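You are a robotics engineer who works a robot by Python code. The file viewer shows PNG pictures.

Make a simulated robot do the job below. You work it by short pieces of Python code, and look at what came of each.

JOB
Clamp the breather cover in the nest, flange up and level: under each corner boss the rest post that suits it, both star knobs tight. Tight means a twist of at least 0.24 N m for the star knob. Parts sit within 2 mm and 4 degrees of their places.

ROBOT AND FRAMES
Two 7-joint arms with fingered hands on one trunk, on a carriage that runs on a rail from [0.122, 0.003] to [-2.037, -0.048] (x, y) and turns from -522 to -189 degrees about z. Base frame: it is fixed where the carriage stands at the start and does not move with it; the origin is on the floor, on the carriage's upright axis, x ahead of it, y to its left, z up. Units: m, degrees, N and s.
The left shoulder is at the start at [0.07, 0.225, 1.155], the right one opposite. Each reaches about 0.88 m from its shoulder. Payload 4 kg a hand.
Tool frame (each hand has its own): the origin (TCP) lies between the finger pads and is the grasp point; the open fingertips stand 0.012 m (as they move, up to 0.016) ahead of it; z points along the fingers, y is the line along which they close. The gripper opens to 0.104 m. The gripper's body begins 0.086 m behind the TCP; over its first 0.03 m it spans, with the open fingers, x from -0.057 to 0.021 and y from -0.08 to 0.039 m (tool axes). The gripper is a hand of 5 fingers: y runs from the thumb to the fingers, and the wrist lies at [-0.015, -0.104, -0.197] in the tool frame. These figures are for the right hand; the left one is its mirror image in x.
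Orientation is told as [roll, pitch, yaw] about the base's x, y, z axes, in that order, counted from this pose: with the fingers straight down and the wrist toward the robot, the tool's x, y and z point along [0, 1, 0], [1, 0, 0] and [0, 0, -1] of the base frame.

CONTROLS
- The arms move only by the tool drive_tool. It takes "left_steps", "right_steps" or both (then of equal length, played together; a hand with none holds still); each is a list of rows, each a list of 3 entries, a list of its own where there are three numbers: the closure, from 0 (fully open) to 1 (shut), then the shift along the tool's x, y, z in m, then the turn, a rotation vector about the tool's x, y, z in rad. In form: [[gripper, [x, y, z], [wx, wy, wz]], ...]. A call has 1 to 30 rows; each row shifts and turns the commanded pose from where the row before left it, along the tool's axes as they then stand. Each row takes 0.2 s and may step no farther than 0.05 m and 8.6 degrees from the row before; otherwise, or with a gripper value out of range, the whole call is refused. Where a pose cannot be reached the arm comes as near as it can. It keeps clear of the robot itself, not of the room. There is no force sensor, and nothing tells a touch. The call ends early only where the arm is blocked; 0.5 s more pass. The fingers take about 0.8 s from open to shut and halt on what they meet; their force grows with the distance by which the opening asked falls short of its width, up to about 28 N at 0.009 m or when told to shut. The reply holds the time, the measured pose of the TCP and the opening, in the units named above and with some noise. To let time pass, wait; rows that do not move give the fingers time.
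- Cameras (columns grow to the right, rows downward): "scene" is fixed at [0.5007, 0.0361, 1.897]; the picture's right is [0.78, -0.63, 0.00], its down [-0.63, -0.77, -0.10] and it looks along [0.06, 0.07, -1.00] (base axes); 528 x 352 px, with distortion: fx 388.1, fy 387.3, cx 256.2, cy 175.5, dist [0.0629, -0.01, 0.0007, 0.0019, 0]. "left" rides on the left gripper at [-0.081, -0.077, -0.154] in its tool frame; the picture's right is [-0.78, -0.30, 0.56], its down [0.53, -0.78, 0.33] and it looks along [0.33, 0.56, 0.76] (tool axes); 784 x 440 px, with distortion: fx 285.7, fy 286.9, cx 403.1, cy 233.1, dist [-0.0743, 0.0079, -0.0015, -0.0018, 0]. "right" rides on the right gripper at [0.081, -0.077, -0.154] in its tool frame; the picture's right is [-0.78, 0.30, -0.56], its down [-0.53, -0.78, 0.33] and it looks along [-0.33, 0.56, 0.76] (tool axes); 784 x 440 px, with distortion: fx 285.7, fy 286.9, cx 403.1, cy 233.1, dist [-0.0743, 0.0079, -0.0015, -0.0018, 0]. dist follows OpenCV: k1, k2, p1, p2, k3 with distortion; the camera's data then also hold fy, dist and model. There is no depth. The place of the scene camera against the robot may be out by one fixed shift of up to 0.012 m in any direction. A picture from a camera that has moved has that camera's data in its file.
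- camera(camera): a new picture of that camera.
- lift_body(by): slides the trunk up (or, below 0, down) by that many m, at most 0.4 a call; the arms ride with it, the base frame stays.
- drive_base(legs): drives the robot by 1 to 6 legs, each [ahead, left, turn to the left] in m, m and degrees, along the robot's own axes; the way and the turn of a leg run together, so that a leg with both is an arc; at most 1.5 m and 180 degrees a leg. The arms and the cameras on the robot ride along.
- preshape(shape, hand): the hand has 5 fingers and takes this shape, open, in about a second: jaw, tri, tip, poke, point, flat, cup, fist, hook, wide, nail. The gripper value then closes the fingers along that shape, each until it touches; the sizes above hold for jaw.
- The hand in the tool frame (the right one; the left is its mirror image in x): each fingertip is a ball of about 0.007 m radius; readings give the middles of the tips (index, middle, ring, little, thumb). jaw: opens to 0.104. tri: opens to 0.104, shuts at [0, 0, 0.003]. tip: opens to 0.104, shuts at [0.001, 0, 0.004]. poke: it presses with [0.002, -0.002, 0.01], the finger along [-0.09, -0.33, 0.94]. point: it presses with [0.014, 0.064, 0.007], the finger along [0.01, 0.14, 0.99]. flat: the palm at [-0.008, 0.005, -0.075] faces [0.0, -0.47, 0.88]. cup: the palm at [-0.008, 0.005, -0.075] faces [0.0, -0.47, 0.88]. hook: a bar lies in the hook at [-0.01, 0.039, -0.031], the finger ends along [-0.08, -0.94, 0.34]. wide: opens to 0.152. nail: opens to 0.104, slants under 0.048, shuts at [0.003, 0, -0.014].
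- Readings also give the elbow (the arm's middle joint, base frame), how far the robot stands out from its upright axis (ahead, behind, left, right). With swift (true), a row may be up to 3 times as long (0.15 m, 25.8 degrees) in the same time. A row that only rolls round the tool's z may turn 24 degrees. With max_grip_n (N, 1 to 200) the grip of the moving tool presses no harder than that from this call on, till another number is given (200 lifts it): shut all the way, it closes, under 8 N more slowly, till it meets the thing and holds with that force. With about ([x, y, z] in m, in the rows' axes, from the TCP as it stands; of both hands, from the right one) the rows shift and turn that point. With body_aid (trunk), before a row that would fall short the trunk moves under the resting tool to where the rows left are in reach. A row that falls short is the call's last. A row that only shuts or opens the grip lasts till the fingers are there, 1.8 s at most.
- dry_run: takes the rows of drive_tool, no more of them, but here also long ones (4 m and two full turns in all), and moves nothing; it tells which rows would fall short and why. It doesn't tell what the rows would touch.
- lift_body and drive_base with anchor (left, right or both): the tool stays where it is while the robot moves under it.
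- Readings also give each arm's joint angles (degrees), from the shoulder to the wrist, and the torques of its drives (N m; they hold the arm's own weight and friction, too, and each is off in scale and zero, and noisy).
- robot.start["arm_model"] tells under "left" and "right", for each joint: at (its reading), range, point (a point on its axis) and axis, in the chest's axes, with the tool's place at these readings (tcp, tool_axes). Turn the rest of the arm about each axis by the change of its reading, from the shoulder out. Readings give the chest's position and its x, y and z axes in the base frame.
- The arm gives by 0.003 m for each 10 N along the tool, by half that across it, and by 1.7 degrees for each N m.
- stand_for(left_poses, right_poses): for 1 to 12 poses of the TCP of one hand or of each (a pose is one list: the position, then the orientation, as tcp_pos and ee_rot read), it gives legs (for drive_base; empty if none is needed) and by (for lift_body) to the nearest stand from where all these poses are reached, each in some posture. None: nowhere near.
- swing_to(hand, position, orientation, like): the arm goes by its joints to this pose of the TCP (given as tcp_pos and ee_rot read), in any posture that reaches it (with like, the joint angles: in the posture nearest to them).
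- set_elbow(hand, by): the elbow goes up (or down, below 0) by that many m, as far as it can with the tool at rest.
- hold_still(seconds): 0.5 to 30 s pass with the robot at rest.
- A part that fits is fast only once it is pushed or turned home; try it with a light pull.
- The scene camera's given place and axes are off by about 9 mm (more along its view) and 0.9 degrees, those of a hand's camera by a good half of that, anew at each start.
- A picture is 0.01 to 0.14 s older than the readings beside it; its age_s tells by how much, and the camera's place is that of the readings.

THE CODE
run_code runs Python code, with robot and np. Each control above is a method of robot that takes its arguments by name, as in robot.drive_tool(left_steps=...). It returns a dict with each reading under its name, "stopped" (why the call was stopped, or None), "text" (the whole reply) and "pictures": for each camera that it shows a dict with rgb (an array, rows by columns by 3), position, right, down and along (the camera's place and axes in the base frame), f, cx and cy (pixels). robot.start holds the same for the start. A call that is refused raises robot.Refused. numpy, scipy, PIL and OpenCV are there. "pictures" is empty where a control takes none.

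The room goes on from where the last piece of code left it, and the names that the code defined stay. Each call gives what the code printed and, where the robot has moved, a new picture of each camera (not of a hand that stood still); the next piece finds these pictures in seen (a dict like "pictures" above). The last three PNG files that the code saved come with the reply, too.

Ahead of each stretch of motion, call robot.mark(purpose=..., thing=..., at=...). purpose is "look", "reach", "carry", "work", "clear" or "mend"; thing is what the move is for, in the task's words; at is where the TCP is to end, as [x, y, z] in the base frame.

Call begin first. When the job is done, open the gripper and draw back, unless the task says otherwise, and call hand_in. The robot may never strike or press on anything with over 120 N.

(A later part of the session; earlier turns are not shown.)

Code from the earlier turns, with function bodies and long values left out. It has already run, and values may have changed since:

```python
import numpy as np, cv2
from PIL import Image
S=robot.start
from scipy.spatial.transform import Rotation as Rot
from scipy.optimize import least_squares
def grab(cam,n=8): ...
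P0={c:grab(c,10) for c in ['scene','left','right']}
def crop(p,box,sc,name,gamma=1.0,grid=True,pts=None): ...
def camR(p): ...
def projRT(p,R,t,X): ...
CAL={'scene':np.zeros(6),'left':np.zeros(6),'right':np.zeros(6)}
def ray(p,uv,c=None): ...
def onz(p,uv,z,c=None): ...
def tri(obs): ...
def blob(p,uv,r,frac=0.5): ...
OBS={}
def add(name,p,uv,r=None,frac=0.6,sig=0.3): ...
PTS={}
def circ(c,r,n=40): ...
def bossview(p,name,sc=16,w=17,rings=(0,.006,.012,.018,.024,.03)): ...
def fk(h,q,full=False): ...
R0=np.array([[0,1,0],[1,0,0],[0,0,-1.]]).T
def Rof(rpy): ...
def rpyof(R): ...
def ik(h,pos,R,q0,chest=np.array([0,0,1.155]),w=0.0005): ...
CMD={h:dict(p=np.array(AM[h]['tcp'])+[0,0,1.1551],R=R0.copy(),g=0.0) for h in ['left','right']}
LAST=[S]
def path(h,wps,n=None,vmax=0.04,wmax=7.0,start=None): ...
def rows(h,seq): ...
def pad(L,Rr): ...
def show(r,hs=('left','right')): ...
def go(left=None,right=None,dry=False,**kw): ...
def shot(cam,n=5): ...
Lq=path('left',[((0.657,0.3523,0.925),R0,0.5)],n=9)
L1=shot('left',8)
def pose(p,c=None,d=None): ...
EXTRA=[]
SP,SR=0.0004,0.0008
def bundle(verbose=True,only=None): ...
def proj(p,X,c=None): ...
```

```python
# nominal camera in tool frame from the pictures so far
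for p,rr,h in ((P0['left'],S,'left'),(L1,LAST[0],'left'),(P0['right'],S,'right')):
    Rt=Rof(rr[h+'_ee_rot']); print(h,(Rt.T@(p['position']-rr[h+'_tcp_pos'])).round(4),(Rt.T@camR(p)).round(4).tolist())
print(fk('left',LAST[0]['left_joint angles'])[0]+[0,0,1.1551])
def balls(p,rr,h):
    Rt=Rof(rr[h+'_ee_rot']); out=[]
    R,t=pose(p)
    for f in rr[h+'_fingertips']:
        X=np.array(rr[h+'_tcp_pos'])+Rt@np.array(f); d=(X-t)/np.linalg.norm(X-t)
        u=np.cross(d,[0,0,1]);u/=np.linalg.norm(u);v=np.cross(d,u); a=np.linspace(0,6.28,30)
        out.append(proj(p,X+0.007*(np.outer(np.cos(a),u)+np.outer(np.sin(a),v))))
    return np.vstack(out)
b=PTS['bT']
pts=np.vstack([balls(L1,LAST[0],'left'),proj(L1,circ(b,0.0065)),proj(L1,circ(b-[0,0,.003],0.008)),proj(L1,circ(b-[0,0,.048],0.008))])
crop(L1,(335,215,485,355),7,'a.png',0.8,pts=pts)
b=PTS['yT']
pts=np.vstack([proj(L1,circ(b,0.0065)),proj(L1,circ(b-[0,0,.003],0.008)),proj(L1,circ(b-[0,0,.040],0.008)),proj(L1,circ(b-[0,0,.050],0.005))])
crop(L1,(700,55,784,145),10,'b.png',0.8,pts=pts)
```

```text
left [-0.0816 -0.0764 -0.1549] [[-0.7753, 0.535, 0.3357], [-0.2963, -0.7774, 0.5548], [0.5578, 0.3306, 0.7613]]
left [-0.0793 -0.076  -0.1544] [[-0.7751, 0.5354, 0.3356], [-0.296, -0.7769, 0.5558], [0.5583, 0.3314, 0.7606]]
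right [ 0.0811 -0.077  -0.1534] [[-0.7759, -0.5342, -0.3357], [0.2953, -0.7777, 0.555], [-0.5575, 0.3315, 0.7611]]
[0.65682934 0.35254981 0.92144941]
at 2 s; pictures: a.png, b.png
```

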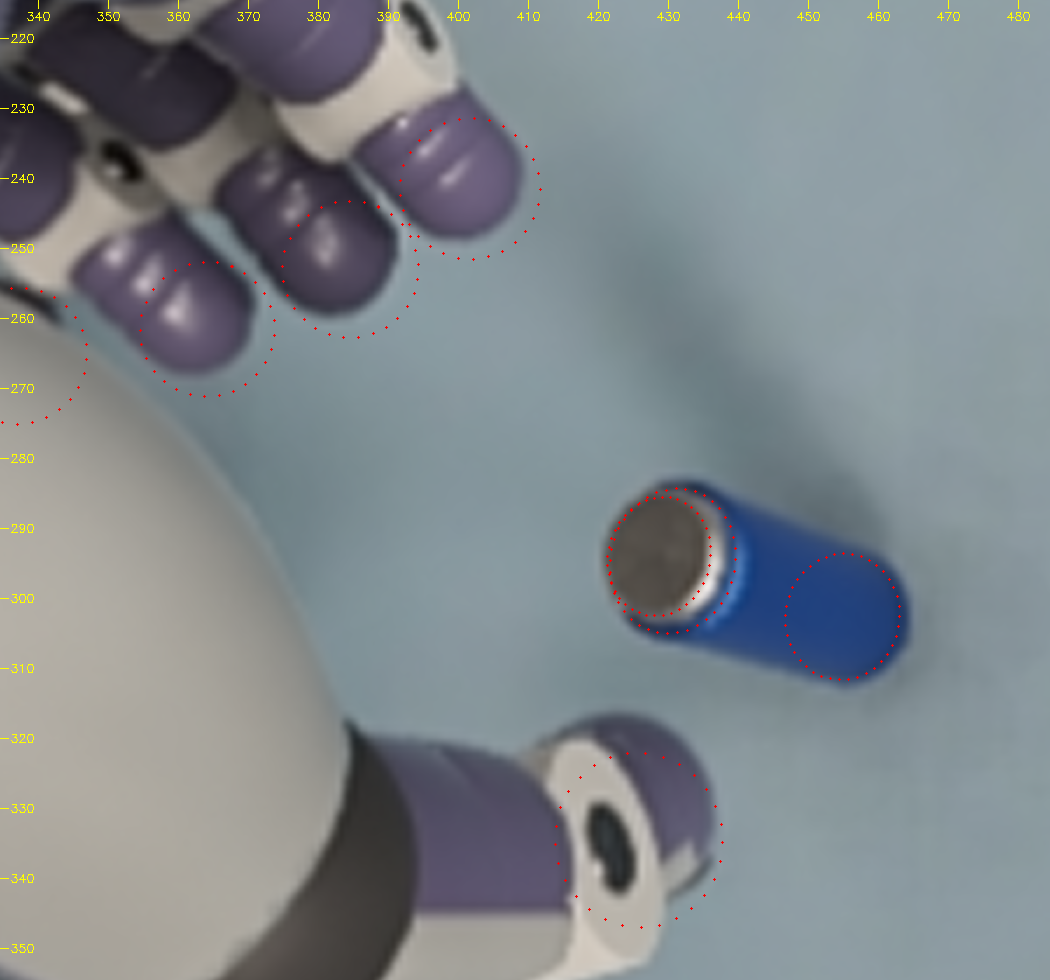

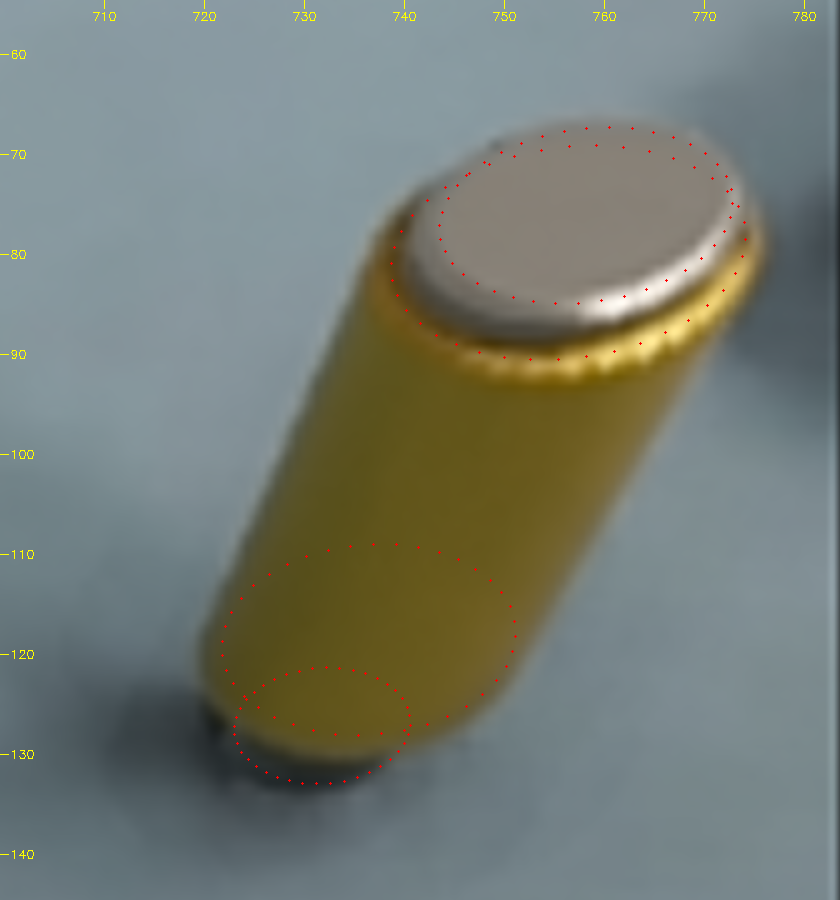

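```python
NOM={'left':np.array([-0.0807,-0.0768,-0.154]),'right':np.array([0.0807,-0.0768,-0.154])}
_Rr=np.array([[-0.7761,-0.5348,-0.3342],[0.2965,-0.7773,0.5549],[-0.5565,0.3316,0.7618]]); u_,_,v_=np.linalg.svd(_Rr); _Rr=u_@v_
RN={'right':_Rr,'left':np.diag([-1,1,1])@_Rr@np.diag([-1,1,1])}
print(RN['left'].round(4), (R0.T@camR(P0['left'])).round(4),(R0.T@camR(L1)).round(4),(R0.T@camR(P0['right'])).round(4),sep='\n')
def fuse(p,rr):
    h=p['cam']; Rt=camR(p)@RN[h].T
    if 'raw' not in p: p['raw']=p['position'].copy()
    p['position']=0.5*(p['raw']+np.array(rr[h+'_tcp_pos'])+Rt@NOM[h]); p['rd']=rr
    return p
def tool(p):
    h=p['cam']; d=p.get('d',np.zeros(6)); Rt=Rot.from_rotvec(d[3:]).as_matrix()@camR(p)@RN[h].T
    return p['position']+d[:3]-Rt@NOM[h],Rt
def projT(h,X,c=None):
    if c is None: c=CAL[h]
    return projRT(P0[h],RN[h]@Rot.from_rotvec(c[3:]).as_matrix(),NOM[h]+RN[h]@c[:3],X)
fuse(P0['left'],S);fuse(P0['right'],S);fuse(L1,LAST[0])
TIPS={'left':[],'right':[]}
ft=LAST[0]['left_fingertips']
TIPS['left']+=[(ft[0],(400,239.5)),(ft[1],(382.3,250.5)),(ft[2],(362,259.1))]
def tipres(D,C):
    o=[]
    for h in TIPS:
        if TIPS[h]: o.append(((projT(h,np.array([a for a,b in TIPS[h]]),C[h])-np.array([b for a,b in TIPS[h]]))/0.8).ravel())
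    return np.concatenate(o)
EXTRA[:]=[tipres]
bundle(only=['hFL','hNL','hFR','hNR','bT','yT','gT','rT','cA','sL','sR','k1','k2'])
print(tipres(None,CAL)*.8); t,Rt=tool(L1); print(t,Rt.T@(PTS['bT']-t))
```

```text
[[-0.7761  0.5347  0.3342]
 [-0.2965 -0.7772  0.5549]
 [ 0.5565  0.3316  0.7618]]
[[-0.7763  0.5345  0.3343]
 [-0.2963 -0.7774  0.5548]
 [ 0.5564  0.3316  0.7619]]
[[-0.776   0.5348  0.3343]
 [-0.297  -0.7774  0.5544]
 [ 0.5564  0.331   0.7621]]
[[-0.7763 -0.5349 -0.3334]
 [ 0.2966 -0.7767  0.5556]
 [-0.5562  0.3324  0.7617]]
hFL [0.651  0.0228 0.8339] [[0.1, 0.0], [-0.1, -0.1], [0.1, -0.0]]
hNL [0.5554 0.0203 0.834 ] [[0.1, 0.0], [-0.1, 0.0], [-0.0, -0.0]]
hFR [ 0.6545 -0.1186  0.834 ] [[0.0, 0.1], [0.1, 0.0], [-0.1, 0.3]]
hNR [ 0.5592 -0.1209  0.834 ] [[-0.1, 0.0], [0.0, -0.0]]
cA [0.866  0.2693 0.8495] [[0.2, -0.1], [-0.1, -0.1], [0.5, -0.1], [-0.1, 0.1]]
yT [0.6713 0.11   0.8697] [[-0.1, 0.2], [0.1, 0.2], [-0.7, -0.0], [0.1, 0.0]]
gT [0.4745 0.0456 0.8859] [[-0.0, -0.0], [-0.0, 0.2], [-0.1, -0.2]]
rT [ 0.74   -0.1671  0.8621] [[-0.2, -0.3], [0.2, 0.1]]
bT [0.6596 0.359  0.8778] [[-0.2, 0.2], [-0.5, 0.1], [0.1, -0.1]]
k1 [ 0.7847 -0.0402  0.8427] [[0.0, -0.2], [0.2, 0.2], [0.1, 0.2]]
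k2 [0.4729 0.14   0.8427] [[0.0, 0.4], [-0.6, 0.8], [-0.5, -0.6]]
sL [ 0.6185 -0.0171  0.9113] [[-0.3, -0.2], [0.2, -0.1], [0.1, 0.1]]
sR [ 0.62   -0.0805  0.9114] [[-0.1, 0.2], [0.1, -0.1], [-0.0, 0.0]]
cost 15.8 {'scene': ([0.2, 6.3, -9.3], [-0.21, 0.25, -0.29]), 'left': ([0.4, 2.9, 5.5], [-0.17, -0.21, 0.13]), 'right': ([0.2, -1.1, -4.2], [-0.48, -0.12, -0.04])}
[('s', [-0.0, -0.0, 0.0], [-0.0, -0.0, 0.0]), ('r', [-0.0, 0.0, 0.0], [-0.0, 0.01, -0.0]), ('l', [-0.0, -0.1, -0.2], [0.0, 0.01, -0.0]), ('l', [0.0, 0.1, 0.1], [0.0, -0.01, 0.0])]
[-0.47392836 -0.31458334  0.23597522  0.23459382  0.17671007  0.21918894]
[0.65657733 0.35265198 0.92214951] [0.00631139 0.00304236 0.04433943]
at 2 s; pictures: none, as the robot has not moved
```

```python
robot.mark(purpose='reach',thing='blue rest post',at=[0.6586,0.3565,0.867])
Lq=path('left',[((0.659,0.3561,0.900),R0,0.62),((0.659,0.3561,0.870),R0,0.68)],n=5)
r=go(left=Lq)
L2=fuse(shot('left',6),r); print(tool(L2)[0],L2['raw']-R0@NOM['left'],fk('left',r['left_joint angles'])[0]+[0,0,1.1551])
def postpts(p,top,Ln,ax=np.array([0,0,1.]),peg=0.010):
    u=np.cross(ax,[1,0,0]);u/=np.linalg.norm(u);v=np.cross(ax,u);a=np.linspace(0,2*np.pi,36,endpoint=False)
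    c=lambda d,r: top-ax*d+r*(np.outer(np.cos(a),u)+np.outer(np.sin(a),v))
    return proj(p,np.vstack([c(0,.0068),c(.003,.009),c(Ln-peg,.009),c(Ln,.005)]))
crop(L2,(335,215,485,355),7,'a.png',0.8,pts=postpts(L2,PTS['bT'],0.058))
```

```text
left tcp [0.659, 0.3551, 0.8693] cmd [0.659  0.3561 0.87  ] rot [-0.1, 0.0, 0.0] cmd [0. 0. 0.] gap 0.0342
   tips [[-0.006, 0.0239, 0.0044], [0.011, 0.0245, 0.0035], [0.0269, 0.025, -0.0001], [0.0429, 0.0263, -0.0117], [0.0002, -0.0242, 0.0027]]
   q [42.5, 42.6, -28.1, 85.0, 42.1, -72.8, 17.4] tau [14.85, 6.56, 6.17, 5.22, -0.2, 0.85, 0.01]
stopped None clock 3.7 chest [-0.0012, 0.0002, 1.156]
[0.65895171 0.35523526 0.86919307] [0.6587 0.3554 0.869 ] [0.65897663 0.35544769 0.86907162]
at 4 s; pictures: scene, left, a.png
```

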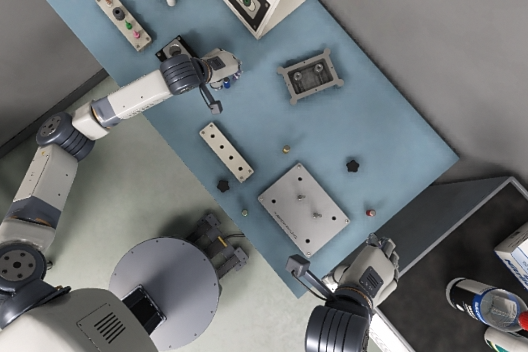

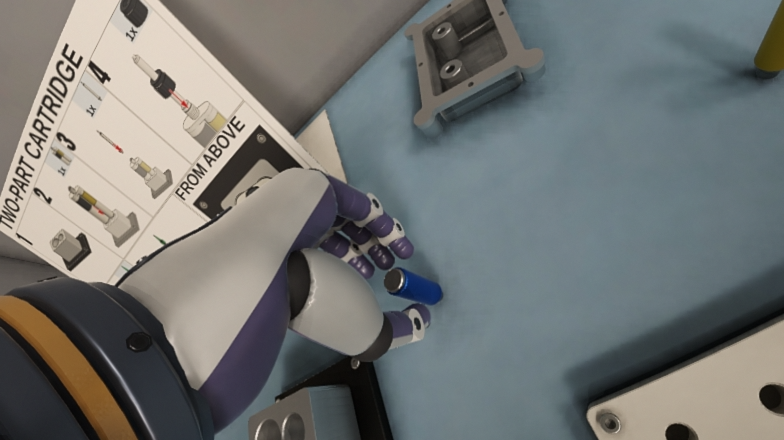

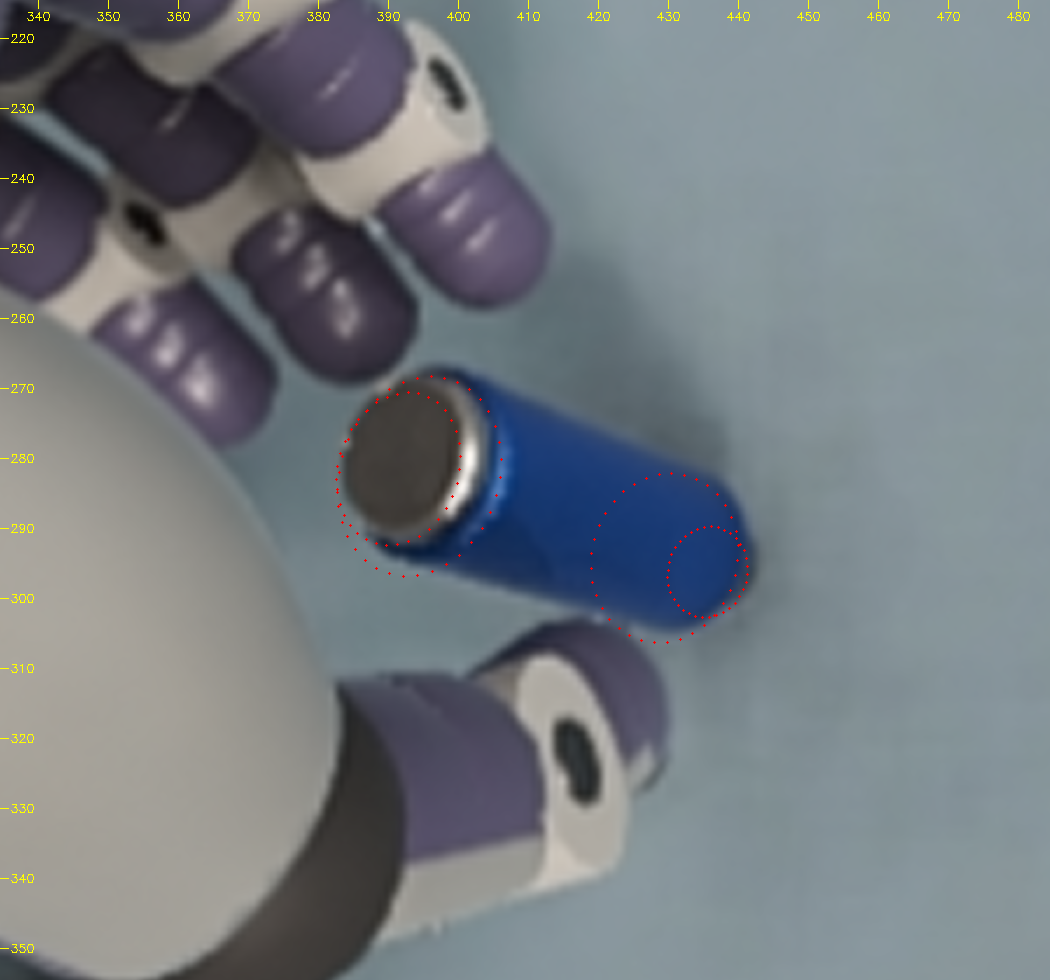

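```python
def auto(p,names,r,frac=0.6,sig=0.3):
    for n in names:
        u=proj(p,PTS[n])[0]
        if r<u[0]<784-r and r<u[1]<440-r:
            v=blob(p,u,r,frac); print(n,u.round(1),(v-u).round(1)); add(n,p,v,sig=sig)
auto(L2,['cA','cB','cC','cD'],5)
add('bT',L2,(392.3,280.0),sig=.4)
ft=r['left_fingertips']
TIPS['left']+=[(ft[0],(404,249.3)),(ft[1],(385.1,260.3)),(ft[2],(365.3,269.6))]
L1['loose']=True
bundle(only=['hFL','hNL','hFR','hNR','bT','yT','gT','rT','cA','cC','cD'])
print(tipres(None,CAL)*.8); t,Rt=tool(L2); print(t,Rt.T@(PTS['bT']-t))
```

```text
cA [419.2  64.8] [ 1.1 -0.8]
cB [447.4   6.2] [ 1.2 -0.7]
cC [500.   13.8] [ 1.2 -0.7]
cD [469.3  84.7] [ 1.1 -0.8]
hFL [0.6506 0.022  0.8348] [[0.1, 0.0], [-0.1, -0.1], [0.1, -0.0]]
hNL [0.555  0.0196 0.8348] [[0.1, 0.0], [-0.1, 0.0], [0.0, -0.1]]
hFR [ 0.654  -0.1195  0.8349] [[0.0, 0.1], [0.1, 0.0], [-0.2, 0.4]]
hNR [ 0.5586 -0.1217  0.8348] [[-0.1, 0.0], [0.0, -0.0]]
cA [0.866  0.2683 0.85  ] [[0.2, -0.0], [-0.1, -0.1], [0.5, -0.1], [-0.1, 0.0], [-0.1, 0.0]]
cC [0.8414 0.1871 0.85  ] [[0.1, -0.1], [-0.1, -0.0], [0.1, 0.1], [0.0, -0.0], [-0.0, -0.0]]
cD [0.7916 0.2465 0.85  ] [[0.1, 0.1], [0.0, -0.0], [0.0, 0.1], [-0.1, 0.0], [0.0, 0.0]]
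yT [0.671  0.1092 0.8704] [[-0.1, 0.2], [0.1, 0.2], [-0.7, -0.0], [0.1, 0.0]]
gT [0.4741 0.045  0.8866] [[-0.0, -0.1], [-0.0, 0.2], [-0.1, -0.2]]
rT [ 0.7395 -0.1681  0.863 ] [[-0.2, -0.3], [0.2, 0.1]]
bT [0.6593 0.358  0.8791] [[-0.3, 0.3], [-0.5, -0.1], [0.1, -0.2], [0.0, 0.1]]
cost 18.5 {'scene': ([0.2, 6.2, -10.5], [-0.25, 0.26, -0.23]), 'left': ([-0.0, 3.0, 4.9], [-0.11, -0.12, 0.12]), 'right': ([0.9, -1.1, -5.1], [-0.54, -0.07, -0.04])}
[('r', [-0.0, 0.0, 0.0], [-0.0, 0.01, -0.0]), ('l', [-0.0, -0.1, -0.2], [0.0, 0.01, -0.01]), ('l', [0.1, -0.2, 0.0], [-0.01, -0.01, -0.02]), ('l', [-0.1, 0.4, 0.1], [0.01, -0.01, 0.03])]
[-0.25280013 -0.19264677  0.47908142  0.3260793   0.45229363  0.28880163
  0.23326763 -0.35372422 -0.46693846  0.05000601 -0.52471847  0.01839816]
[0.65882316 0.35572399 0.8692725 ] [ 0.00231017  0.00046802 -0.00979743]
at 4 s; pictures: none, as the robot has not moved
```

```python
def stay(h,gs):
    c=CMD[h]; return [(c['p'].copy(),c['R'].copy(),g) for g in gs]
r=go(left=stay('left',[0.78,0.86,1.0]),max_grip_n=18)
L3=fuse(shot('left',6),r); print(tool(L3)[0])
crop(L3,(335,215,485,355),7,'a.png',0.8,pts=postpts(L3,PTS['bT'],0.058))
```

```text
left tcp [0.659, 0.3554, 0.8698] cmd [0.659  0.3561 0.87  ] rot [-0.1, 0.0, 0.0] cmd [0. 0. 0.] gap 0.0183
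   tips [[-0.007, 0.0164, 0.004], [0.0107, 0.0109, 0.0042], [0.0276, 0.0072, 0.0], [0.0431, 0.0087, -0.0115], [0.0005, -0.0189, 0.0035]]
   q [42.5, 42.7, -28.1, 85.0, 42.1, -72.8, 17.4] tau [14.95, 5.72, 5.66, 5.1, -0.16, 0.72, -0.07]
stopped None clock 5.2 chest [-0.0012, 0.0002, 1.156]
[0.65893082 0.3555234  0.86972766]
at 5 s; pictures: scene, left, a.png
```

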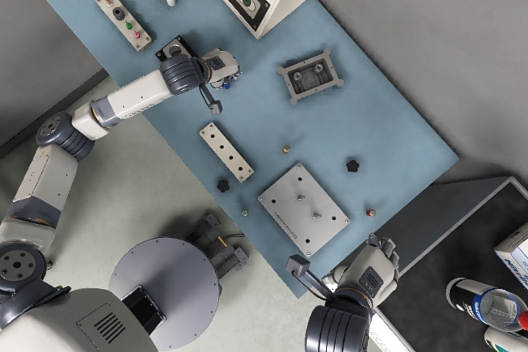

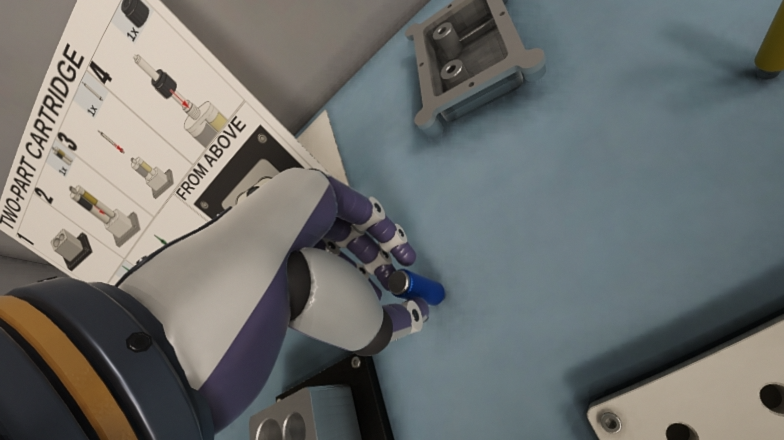

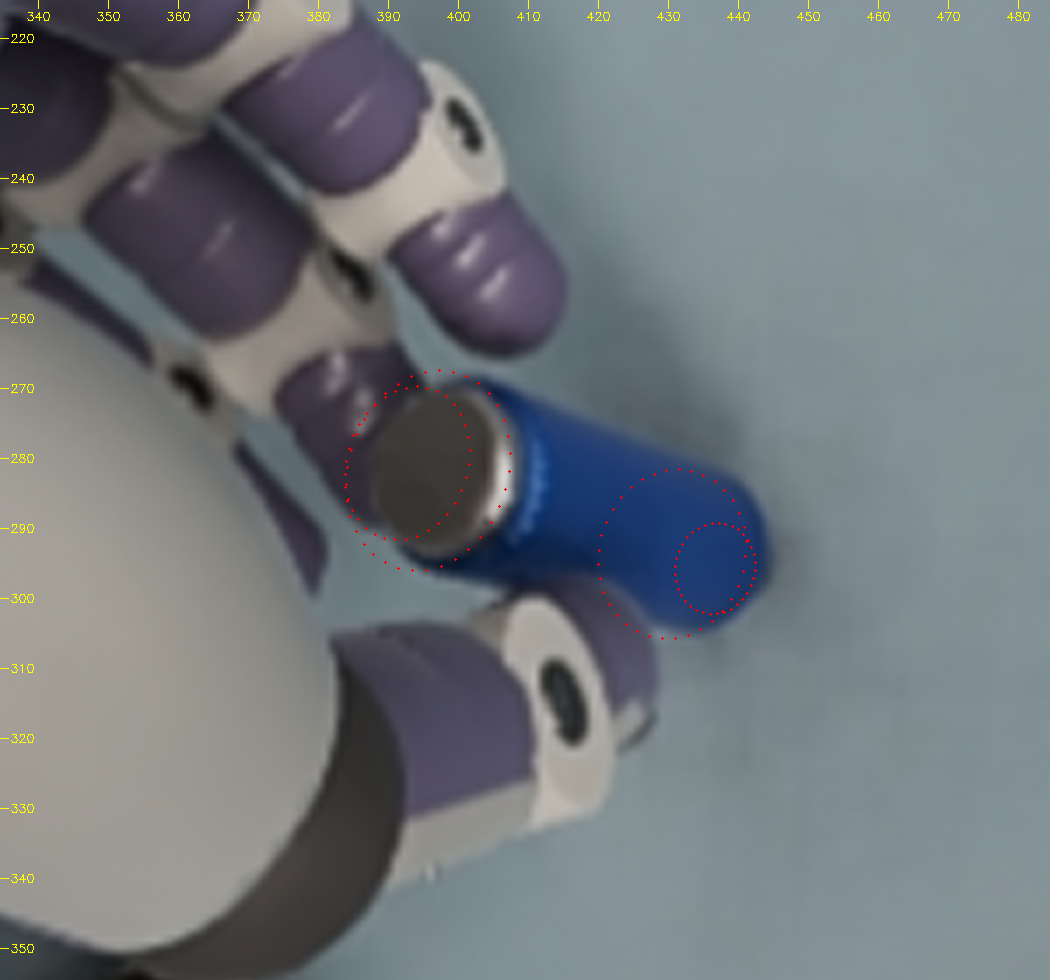

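```python
robot.mark(purpose='carry',thing='blue rest post',at=[0.556,0.019,0.874])
Lq=path('left',[((0.657,0.350,0.900),R0,1),((0.625,0.25,0.935),R0,1),((0.570,0.065,0.935),R0,1),((0.556,0.019,0.912),R0,1)],n=13)
Lq+=Lq[-1:]
r=go(left=Lq)
L4=fuse(shot('left',6),r); print(tool(L4)[0],L4['raw']-R0@NOM['left'],fk('left',r['left_joint angles'])[0]+[0,0,1.1551])
crop(L4,(340,60,784,400),3,'a.png',0.8,pts=proj(L4,np.array(list(PTS.values()))))
crop(L4,(365,245,485,335),10,'b.png',0.8)
```

```text
left tcp [0.5583, 0.0207, 0.9106] cmd [0.556 0.019 0.912] rot [-0.1, 0.0, 0.0] cmd [0. 0. 0.] gap 0.0034
   tips [[-0.0053, 0.0174, 0.0049], [0.0094, -0.0019, 0.0016], [0.0272, 0.0023, -0.0002], [0.0427, 0.0048, -0.0117], [0.0004, -0.0089, 0.0019]]
   q [50.0, 13.1, -50.7, 106.0, 18.9, -103.5, 54.0] tau [15.61, -2.21, 5.36, 4.17, -0.63, 0.52, -0.03]
stopped None clock 8.7 chest [0.0001, -0.0001, 1.1541]
[0.55774588 0.02096786 0.91145378] [0.5571 0.0215 0.9124] [0.55695261 0.02018444 0.91229392]
at 9 s; pictures: scene, left, a.png, b.png
```

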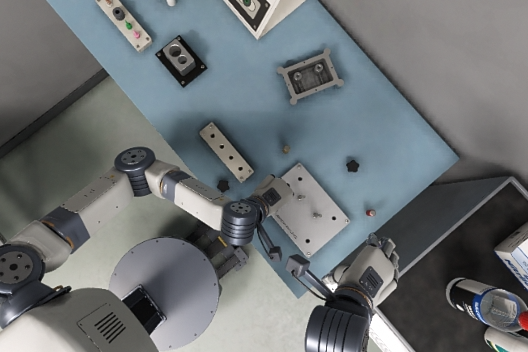

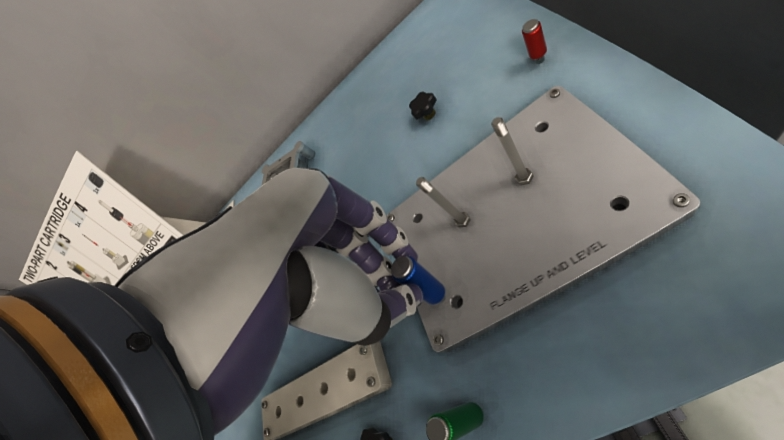

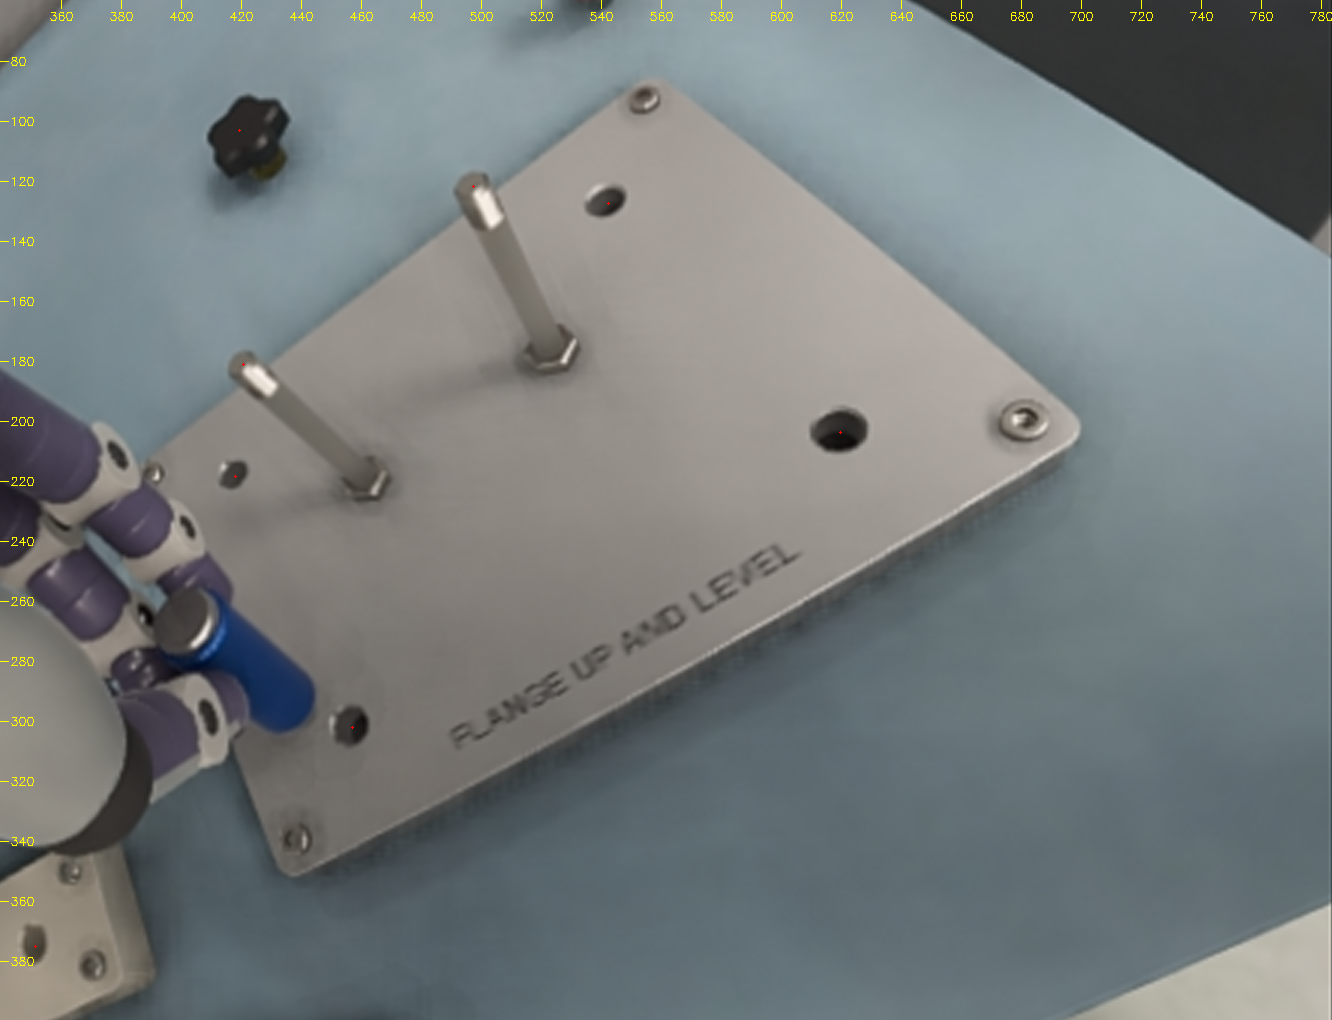

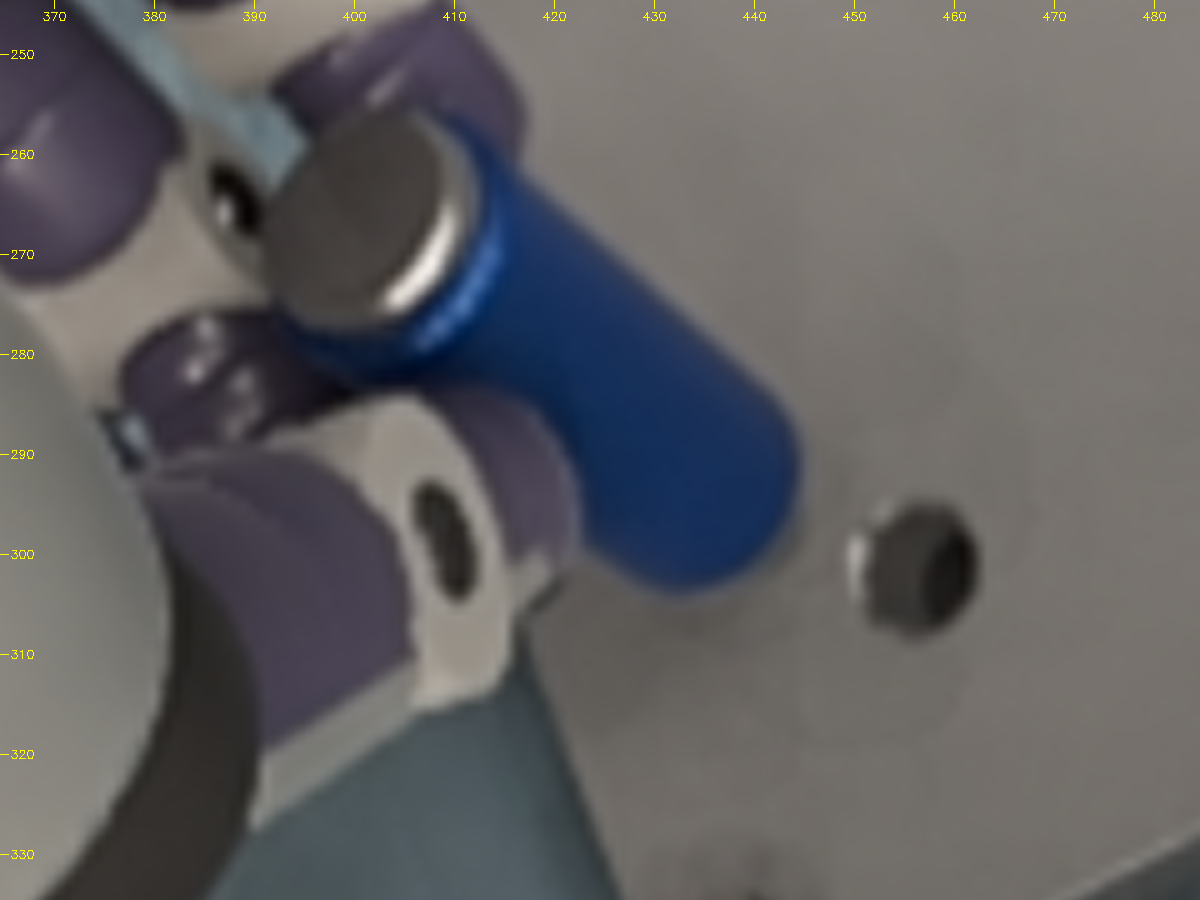

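```python
R4=shot('right',8); S4=shot('scene',8); L4b=shot('left',8)
u=proj(R4,[0.558,0.012,0.89])[0]; print(u, L4b['position']-L4['raw'])
crop(R4,(int(u[0])-70,int(u[1])-60,int(u[0])+70,int(u[1])+60),7,'a.png',0.8)
u=proj(S4,[0.558,0.012,0.89])[0]
crop(S4,(int(u[0])-40,int(u[1])-40,int(u[0])+40,int(u[1])+40),10,'b.png',0.8)
crop(L4b,(505,10,565,75),14,'c.png',0.8)
```

```text
[177.04643336 277.64213696] [ 5.55111512e-17 -6.93889390e-18  0.00000000e+00]
at 9 s; pictures: a.png, b.png, c.png
```

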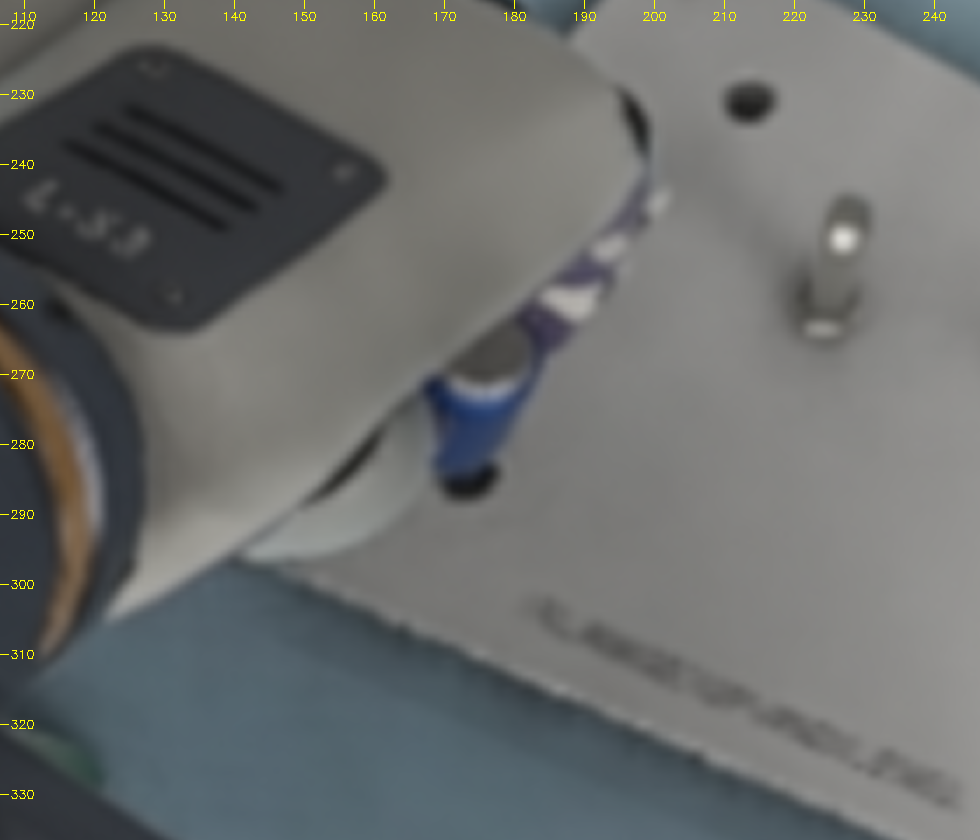

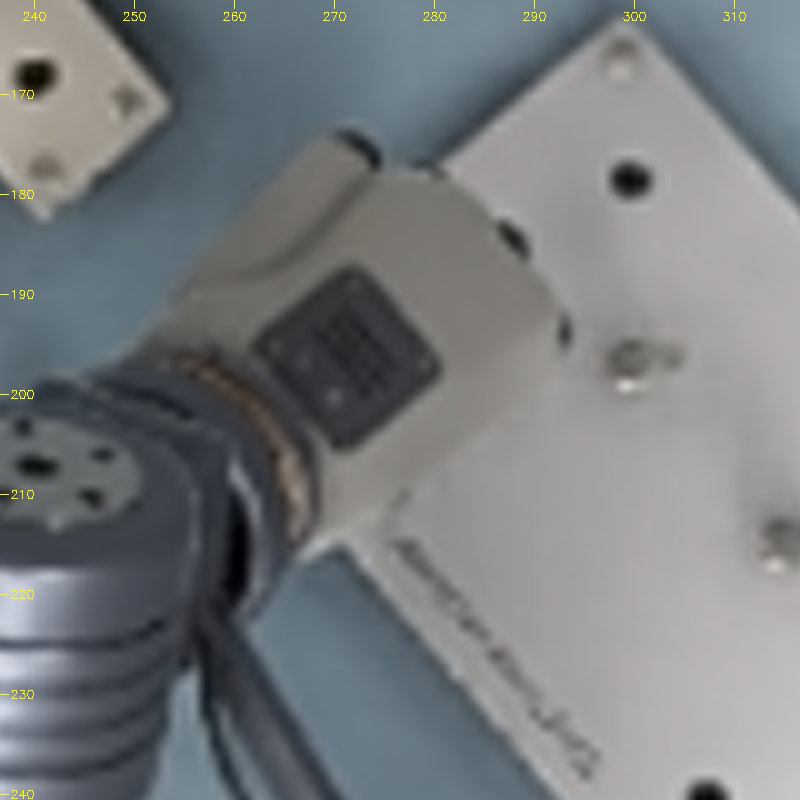

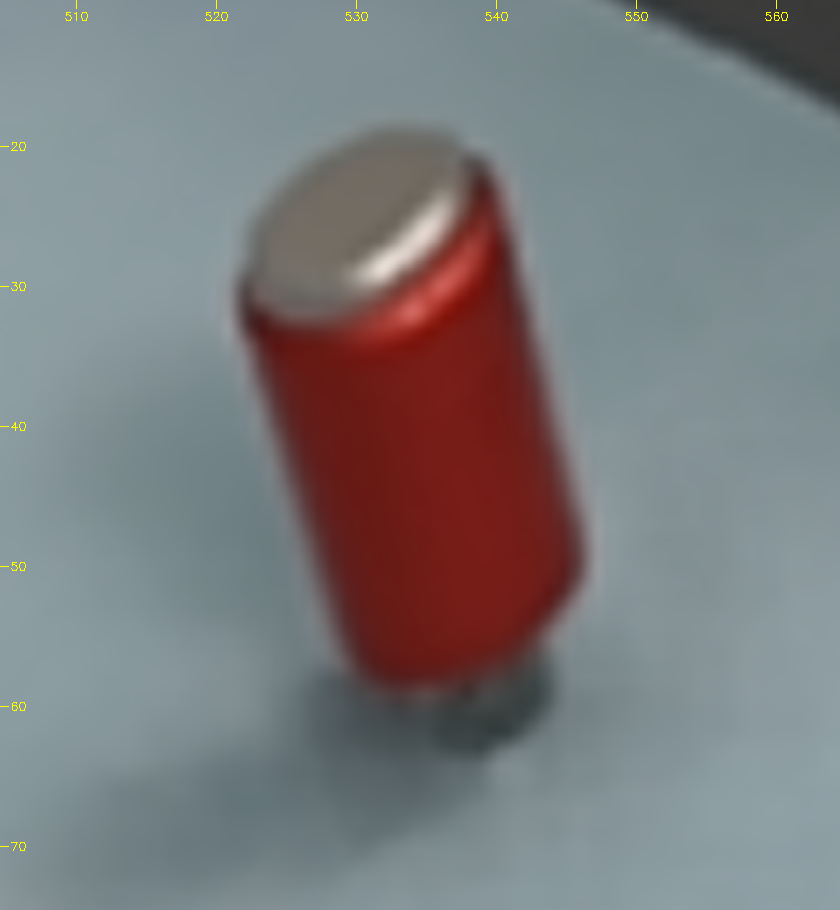

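```python
def tiles(p,names,w=14,sc=12,rad=0.0062,name='a.png',gamma=0.8):
    ims=[]
    for n in names:
        X=PTS[n] if isinstance(n,str) else n
        u=proj(p,X)[0]; box=(int(round(u[0]))-w,int(round(u[1]))-w,int(round(u[0]))+w,int(round(u[1]))+w)
        ims.append(crop(p,box,sc,None,gamma,True,pts=proj(p,np.vstack([circ(X,rad),X])) if rad else None))
    if len(ims)>4:
        while len(ims)%4: ims.append(ims[0]*0)
        im=np.vstack([np.hstack(ims[i:i+4]) for i in range(0,len(ims),4)])
    else: im=np.hstack(ims)
    Image.fromarray(im).save(name)
tiles(L4,['hFL','hNL','hFR','hNR','sL','sR','rT','gT'],w=15,sc=12)
```

```text
at 9 s; pictures: a.png
```

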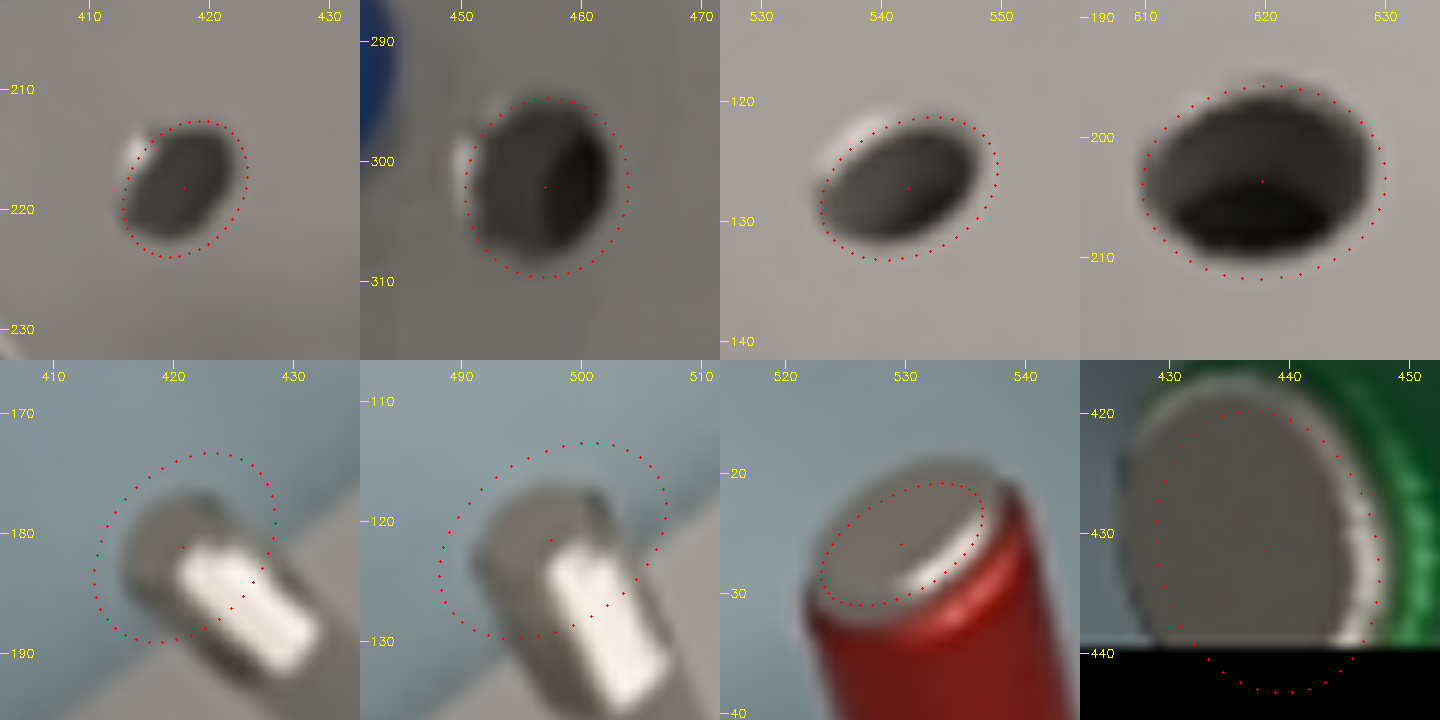

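```python
for n,u in dict(hFL=(417.3,217.6),hNL=(456.2,301.4),hFR=(541.4,126.7),hNR=(619.2,203.0)).items(): add(n,L4,u,sig=.3)
for n,u in dict(sL=(419.8,180.8),sR=(496.6,121.2),rT=(529.7,24.6),gT=(435.6,429.8)).items(): add(n,L4,u,sig=.5)
bundle(only=['hFL','hNL','hFR','hNR','bT','yT','gT','rT','sL','sR'])
print(tool(L4)[0])
R4['position']=P0['right']['position'].copy(); R4['d']=P0['right']['d'].copy()
from scipy.ndimage import map_coordinates
from scipy.spatial import ConvexHull
def axis_of(a,b):
    v=np.array([a,b,1.]); return v/np.linalg.norm(v)
def ring(top,ax,d,r,n=72):
    u=np.cross(ax,[1,0,0]);u/=np.linalg.norm(u);v=np.cross(ax,u);a=np.linspace(0,2*np.pi,n,endpoint=False)
    return top-ax*d+r*(np.outer(np.cos(a),u)+np.outer(np.sin(a),v))
def hull(p,top,ax,prof):
    q=proj(p,np.vstack([ring(top,ax,d,r) for d,r in prof])); return q[ConvexHull(q).vertices]
def sdist(H,pts):
    E=np.roll(H,-1,0)-H; N=np.c_[E[:,1],-E[:,0]]/np.linalg.norm(E,axis=1)[:,None]
    return ((pts[:,None,:]-H[None])*N[None]).sum(2).max(1)
def resample(H,step=1.0):
    E=np.roll(H,-1,0)-H; Ls=np.linalg.norm(E,axis=1); c=np.r_[0,np.cumsum(Ls)]; t=np.arange(0,c[-1],step)
    i=np.searchsorted(c,t,'right')-1; T=E[i]/Ls[i,None]
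    return H[i]+T*(t-c[i])[:,None],np.c_[T[:,1],-T[:,0]]
def edges(p,H,w=2.5,minc=12,step=1.0,keep=None):
    P,N=resample(H,step); o=np.arange(-w-1.5,w+1.51,0.25); out=[]
    for x,n in zip(P,N):
        if keep is not None and not keep(x): continue
        q=x+o[:,None]*n
        if q.min()<1 or q[:,0].max()>p['rgb'].shape[1]-2 or q[:,1].max()>p['rgb'].shape[0]-2: continue
        c=np.array([map_coordinates(p['rgb'][...,k],[q[:,1],q[:,0]],order=1) for k in range(3)]).T
        g=np.linalg.norm(c[8:]-c[:-8],axis=1); oo=o[4:-4]; i=g.argmax()
        if g[i]<minc or i==0 or i==len(g)-1: continue
        m=(np.abs(oo-oo[i])<=1.25); wgt=np.clip(g[m]-0.6*g[i],0,None)
        out.append(x+n*(oo[m]@wgt/wgt.sum()))
    return np.array(out)
def PROF(Ln,r=0.009,peg=0.010): return [(0,.0068),(.0008,.0076),(.0025,r-.0008),(.0035,r),(Ln-peg-.0008,r),(Ln-peg,r-.0008)]
# calibrate the post's shape on upright posts
for p,n,Ln in ((L2,'bT',.058),(L1,'bT',.058),(L1,'yT',.050),(L4,'rT',.042)):
    x=np.r_[PTS[n],0.009,0.010]; z=np.array([0,0,1.])
    for it in range(3):
        E=edges(p,hull(p,x[:3],z,PROF(Ln,x[3],x[4])),2.0)
        o=least_squares(lambda x:np.r_[sdist(hull(p,x[:3],z,PROF(Ln,x[3],x[4])),E),(x[2]-PTS[n][2])*1e4],x,x_scale=1e-3,loss='soft_l1',f_scale=.3); x=o.x
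    print(n,(x[:3]-PTS[n]).round(4),x[3:].round(5),np.median(np.abs(o.fun)).round(2))
```

```text
hFL [0.6511 0.0221 0.8354] [[0.1, -0.0], [-0.1, -0.2], [0.1, -0.1], [0.0, 0.0]]
hNL [0.5555 0.0196 0.8355] [[0.1, 0.0], [-0.1, -0.0], [0.0, -0.0], [-0.0, -0.0]]
hFR [ 0.6547 -0.1192  0.8355] [[0.0, 0.1], [0.1, -0.0], [-0.1, 0.4], [0.0, -0.0]]
hNR [ 0.5592 -0.1218  0.8355] [[-0.1, 0.1], [0.1, 0.1], [-0.1, 0.0]]
yT [0.6713 0.1094 0.8709] [[-0.1, 0.2], [0.1, 0.2], [-0.7, -0.0], [0.1, 0.0]]
gT [0.475  0.0451 0.8879] [[0.0, -0.2], [-0.1, -0.2], [-0.3, -0.6], [0.2, 0.2]]
rT [ 0.7397 -0.1681  0.8644] [[-0.1, -0.1], [0.4, 0.3], [-0.1, 0.0]]
bT [0.6593 0.358  0.8792] [[-0.3, 0.3], [-0.5, -0.0], [0.0, -0.2], [0.0, 0.1]]
sL [ 0.6184 -0.0175  0.9127] [[-0.4, -0.2], [0.0, -0.1], [0.2, 0.3], [0.0, -0.1]]
sR [ 0.6201 -0.081   0.9127] [[-0.2, 0.2], [0.0, -0.1], [0.0, 0.2], [-0.0, -0.1]]
cost 20.0 {'scene': ([-0.5, 6.1, -10.5], [-0.24, 0.32, -0.31]), 'left': ([0.1, 2.8, 4.7], [-0.15, -0.16, 0.01]), 'right': ([0.7, -1.8, -5.4], [-0.5, -0.02, -0.11])}
[('l', [0.1, -0.2, -0.2], [0.0, 0.01, -0.02]), ('l', [-0.1, -0.0, -0.0], [-0.0, 0.0, 0.01]), ('l', [0.1, -0.2, 0.1], [-0.01, -0.01, -0.02]), ('l', [-0.1, 0.5, 0.1], [0.01, -0.01, 0.03])]
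[0.55760344 0.02094267 0.91142502]
bT [ 0.0004 -0.0001 -0.    ] [0.00869 0.00707] 0.24
bT [-0.     -0.0003 -0.    ] [0.00869 0.00786] 0.14
yT [ 0.0003 -0.0001 -0.    ] [0.0088  0.00749] 0.08
rT [ 0.0003 -0.0005 -0.    ] [0.00868 0.0082 ] 0.06
at 9 s; pictures: none, as the robot has not moved
```

```python
BODY=dict(r=.034,y=.0422,b=.0503,g=.0584); RP=0.0087
def prof(k): return PROF(BODY[k]+0.008,RP,0.008)
def fitpost(k,views,top,tilt=(0,0),zprior=None,its=4,w=2.5):
    x=np.r_[top,tilt]
    for it in range(its):
        Es=[edges(p,hull(p,x[:3],axis_of(*x[3:]),prof(k)),w if it<2 else 1.5,keep=kp) for p,kp in views]
        def f(x):
            o=[sdist(hull(p,x[:3],axis_of(*x[3:]),prof(k)),E) for (p,kp),E in zip(views,Es)]
            if zprior is not None: o.append([(x[2]-zprior[0])/zprior[1]*0.3])
            return np.concatenate(o)
        o=least_squares(f,x,x_scale=[1e-3]*3+[.02]*2,loss='soft_l1',f_scale=.3); x=o.x
    sd=np.sqrt(np.diag(np.linalg.inv(o.jac.T@o.jac)))*0.4
    ax=axis_of(*x[3:]); print('top',x[:3].round(4),'tilt deg',np.degrees(np.arctan(x[3:])).round(2),'peg end',(x[:3]-ax*(BODY[k]+.008)).round(4),'res',np.median(np.abs(o.fun)).round(2),'sd',(sd[:3]*1000).round(2),np.degrees(sd[3:]).round(2))
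    return x[:3],ax,Es
def showpost(p,k,top,ax,E,name,sc=10,w=40):
    u=proj(p,top-ax*0.025)[0]; box=(int(u[0])-w,int(u[1])-w,int(u[0])+w,int(u[1])+w)
    pts=np.vstack([resample(hull(p,top,ax,prof(k)),1.5)[0],proj(p,ring(top,ax,0,.0068,30)),proj(p,ring(top,ax,BODY[k]+.008,.005,20))])
    im=crop(p,box,sc,None,0.8,True,pts)
    for q in E: cv2.circle(im,(int((q[0]-box[0])*sc+sc/2),int((q[1]-box[1])*sc+sc/2)),1,(0,255,0),-1)
    Image.fromarray(im).save(name)
top=tri([(L4,(400.5,265.3)),(R4,(176,266.3))]); bot=tri([(L4,(432.5,292)),(R4,(174,279.8))]); print(top,bot,np.linalg.norm(top-bot))
d=top-bot
kl=lambda x: not(x[0]<425 and x[1]>279)
kr=lambda x: x[0]>176 and x[1]>269 or x[1]>282
top,ax,Es=fitpost('b',[(L4,kl),(R4,kr)],top,d[:2]/d[2])
showpost(L4,'b',top,ax,Es[0],'a.png'); showpost(R4,'b',top,ax,Es[1],'b.png',16,22)
t,Rt=tool(L4); print(Rt.T@(top-t),Rt.T@ax)
fitpost('b',[(L4,kl)],top,ax[:2]/ax[2]);
```

```text
[0.56550758 0.015973   0.91834806] [0.55436015 0.01532648 0.8841745 ] 0.035951569595975154
top [0.5772 0.0249 0.9045] tilt deg [30.96  7.78] peg end [0.5474 0.0181 0.8549] res 0.35 sd [1.13 0.91 1.45] [2.32 1.36]
[0.00394383 0.01958505 0.00691729] [ 0.11509701  0.51115406 -0.85174774]
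top [0.577  0.0248 0.9047] tilt deg [30.97  7.91] peg end [0.5472 0.0179 0.8551] res 0.35 sd [1.17 0.95 1.53] [2.31 1.37]
at 9 s; pictures: a.png, b.png
```

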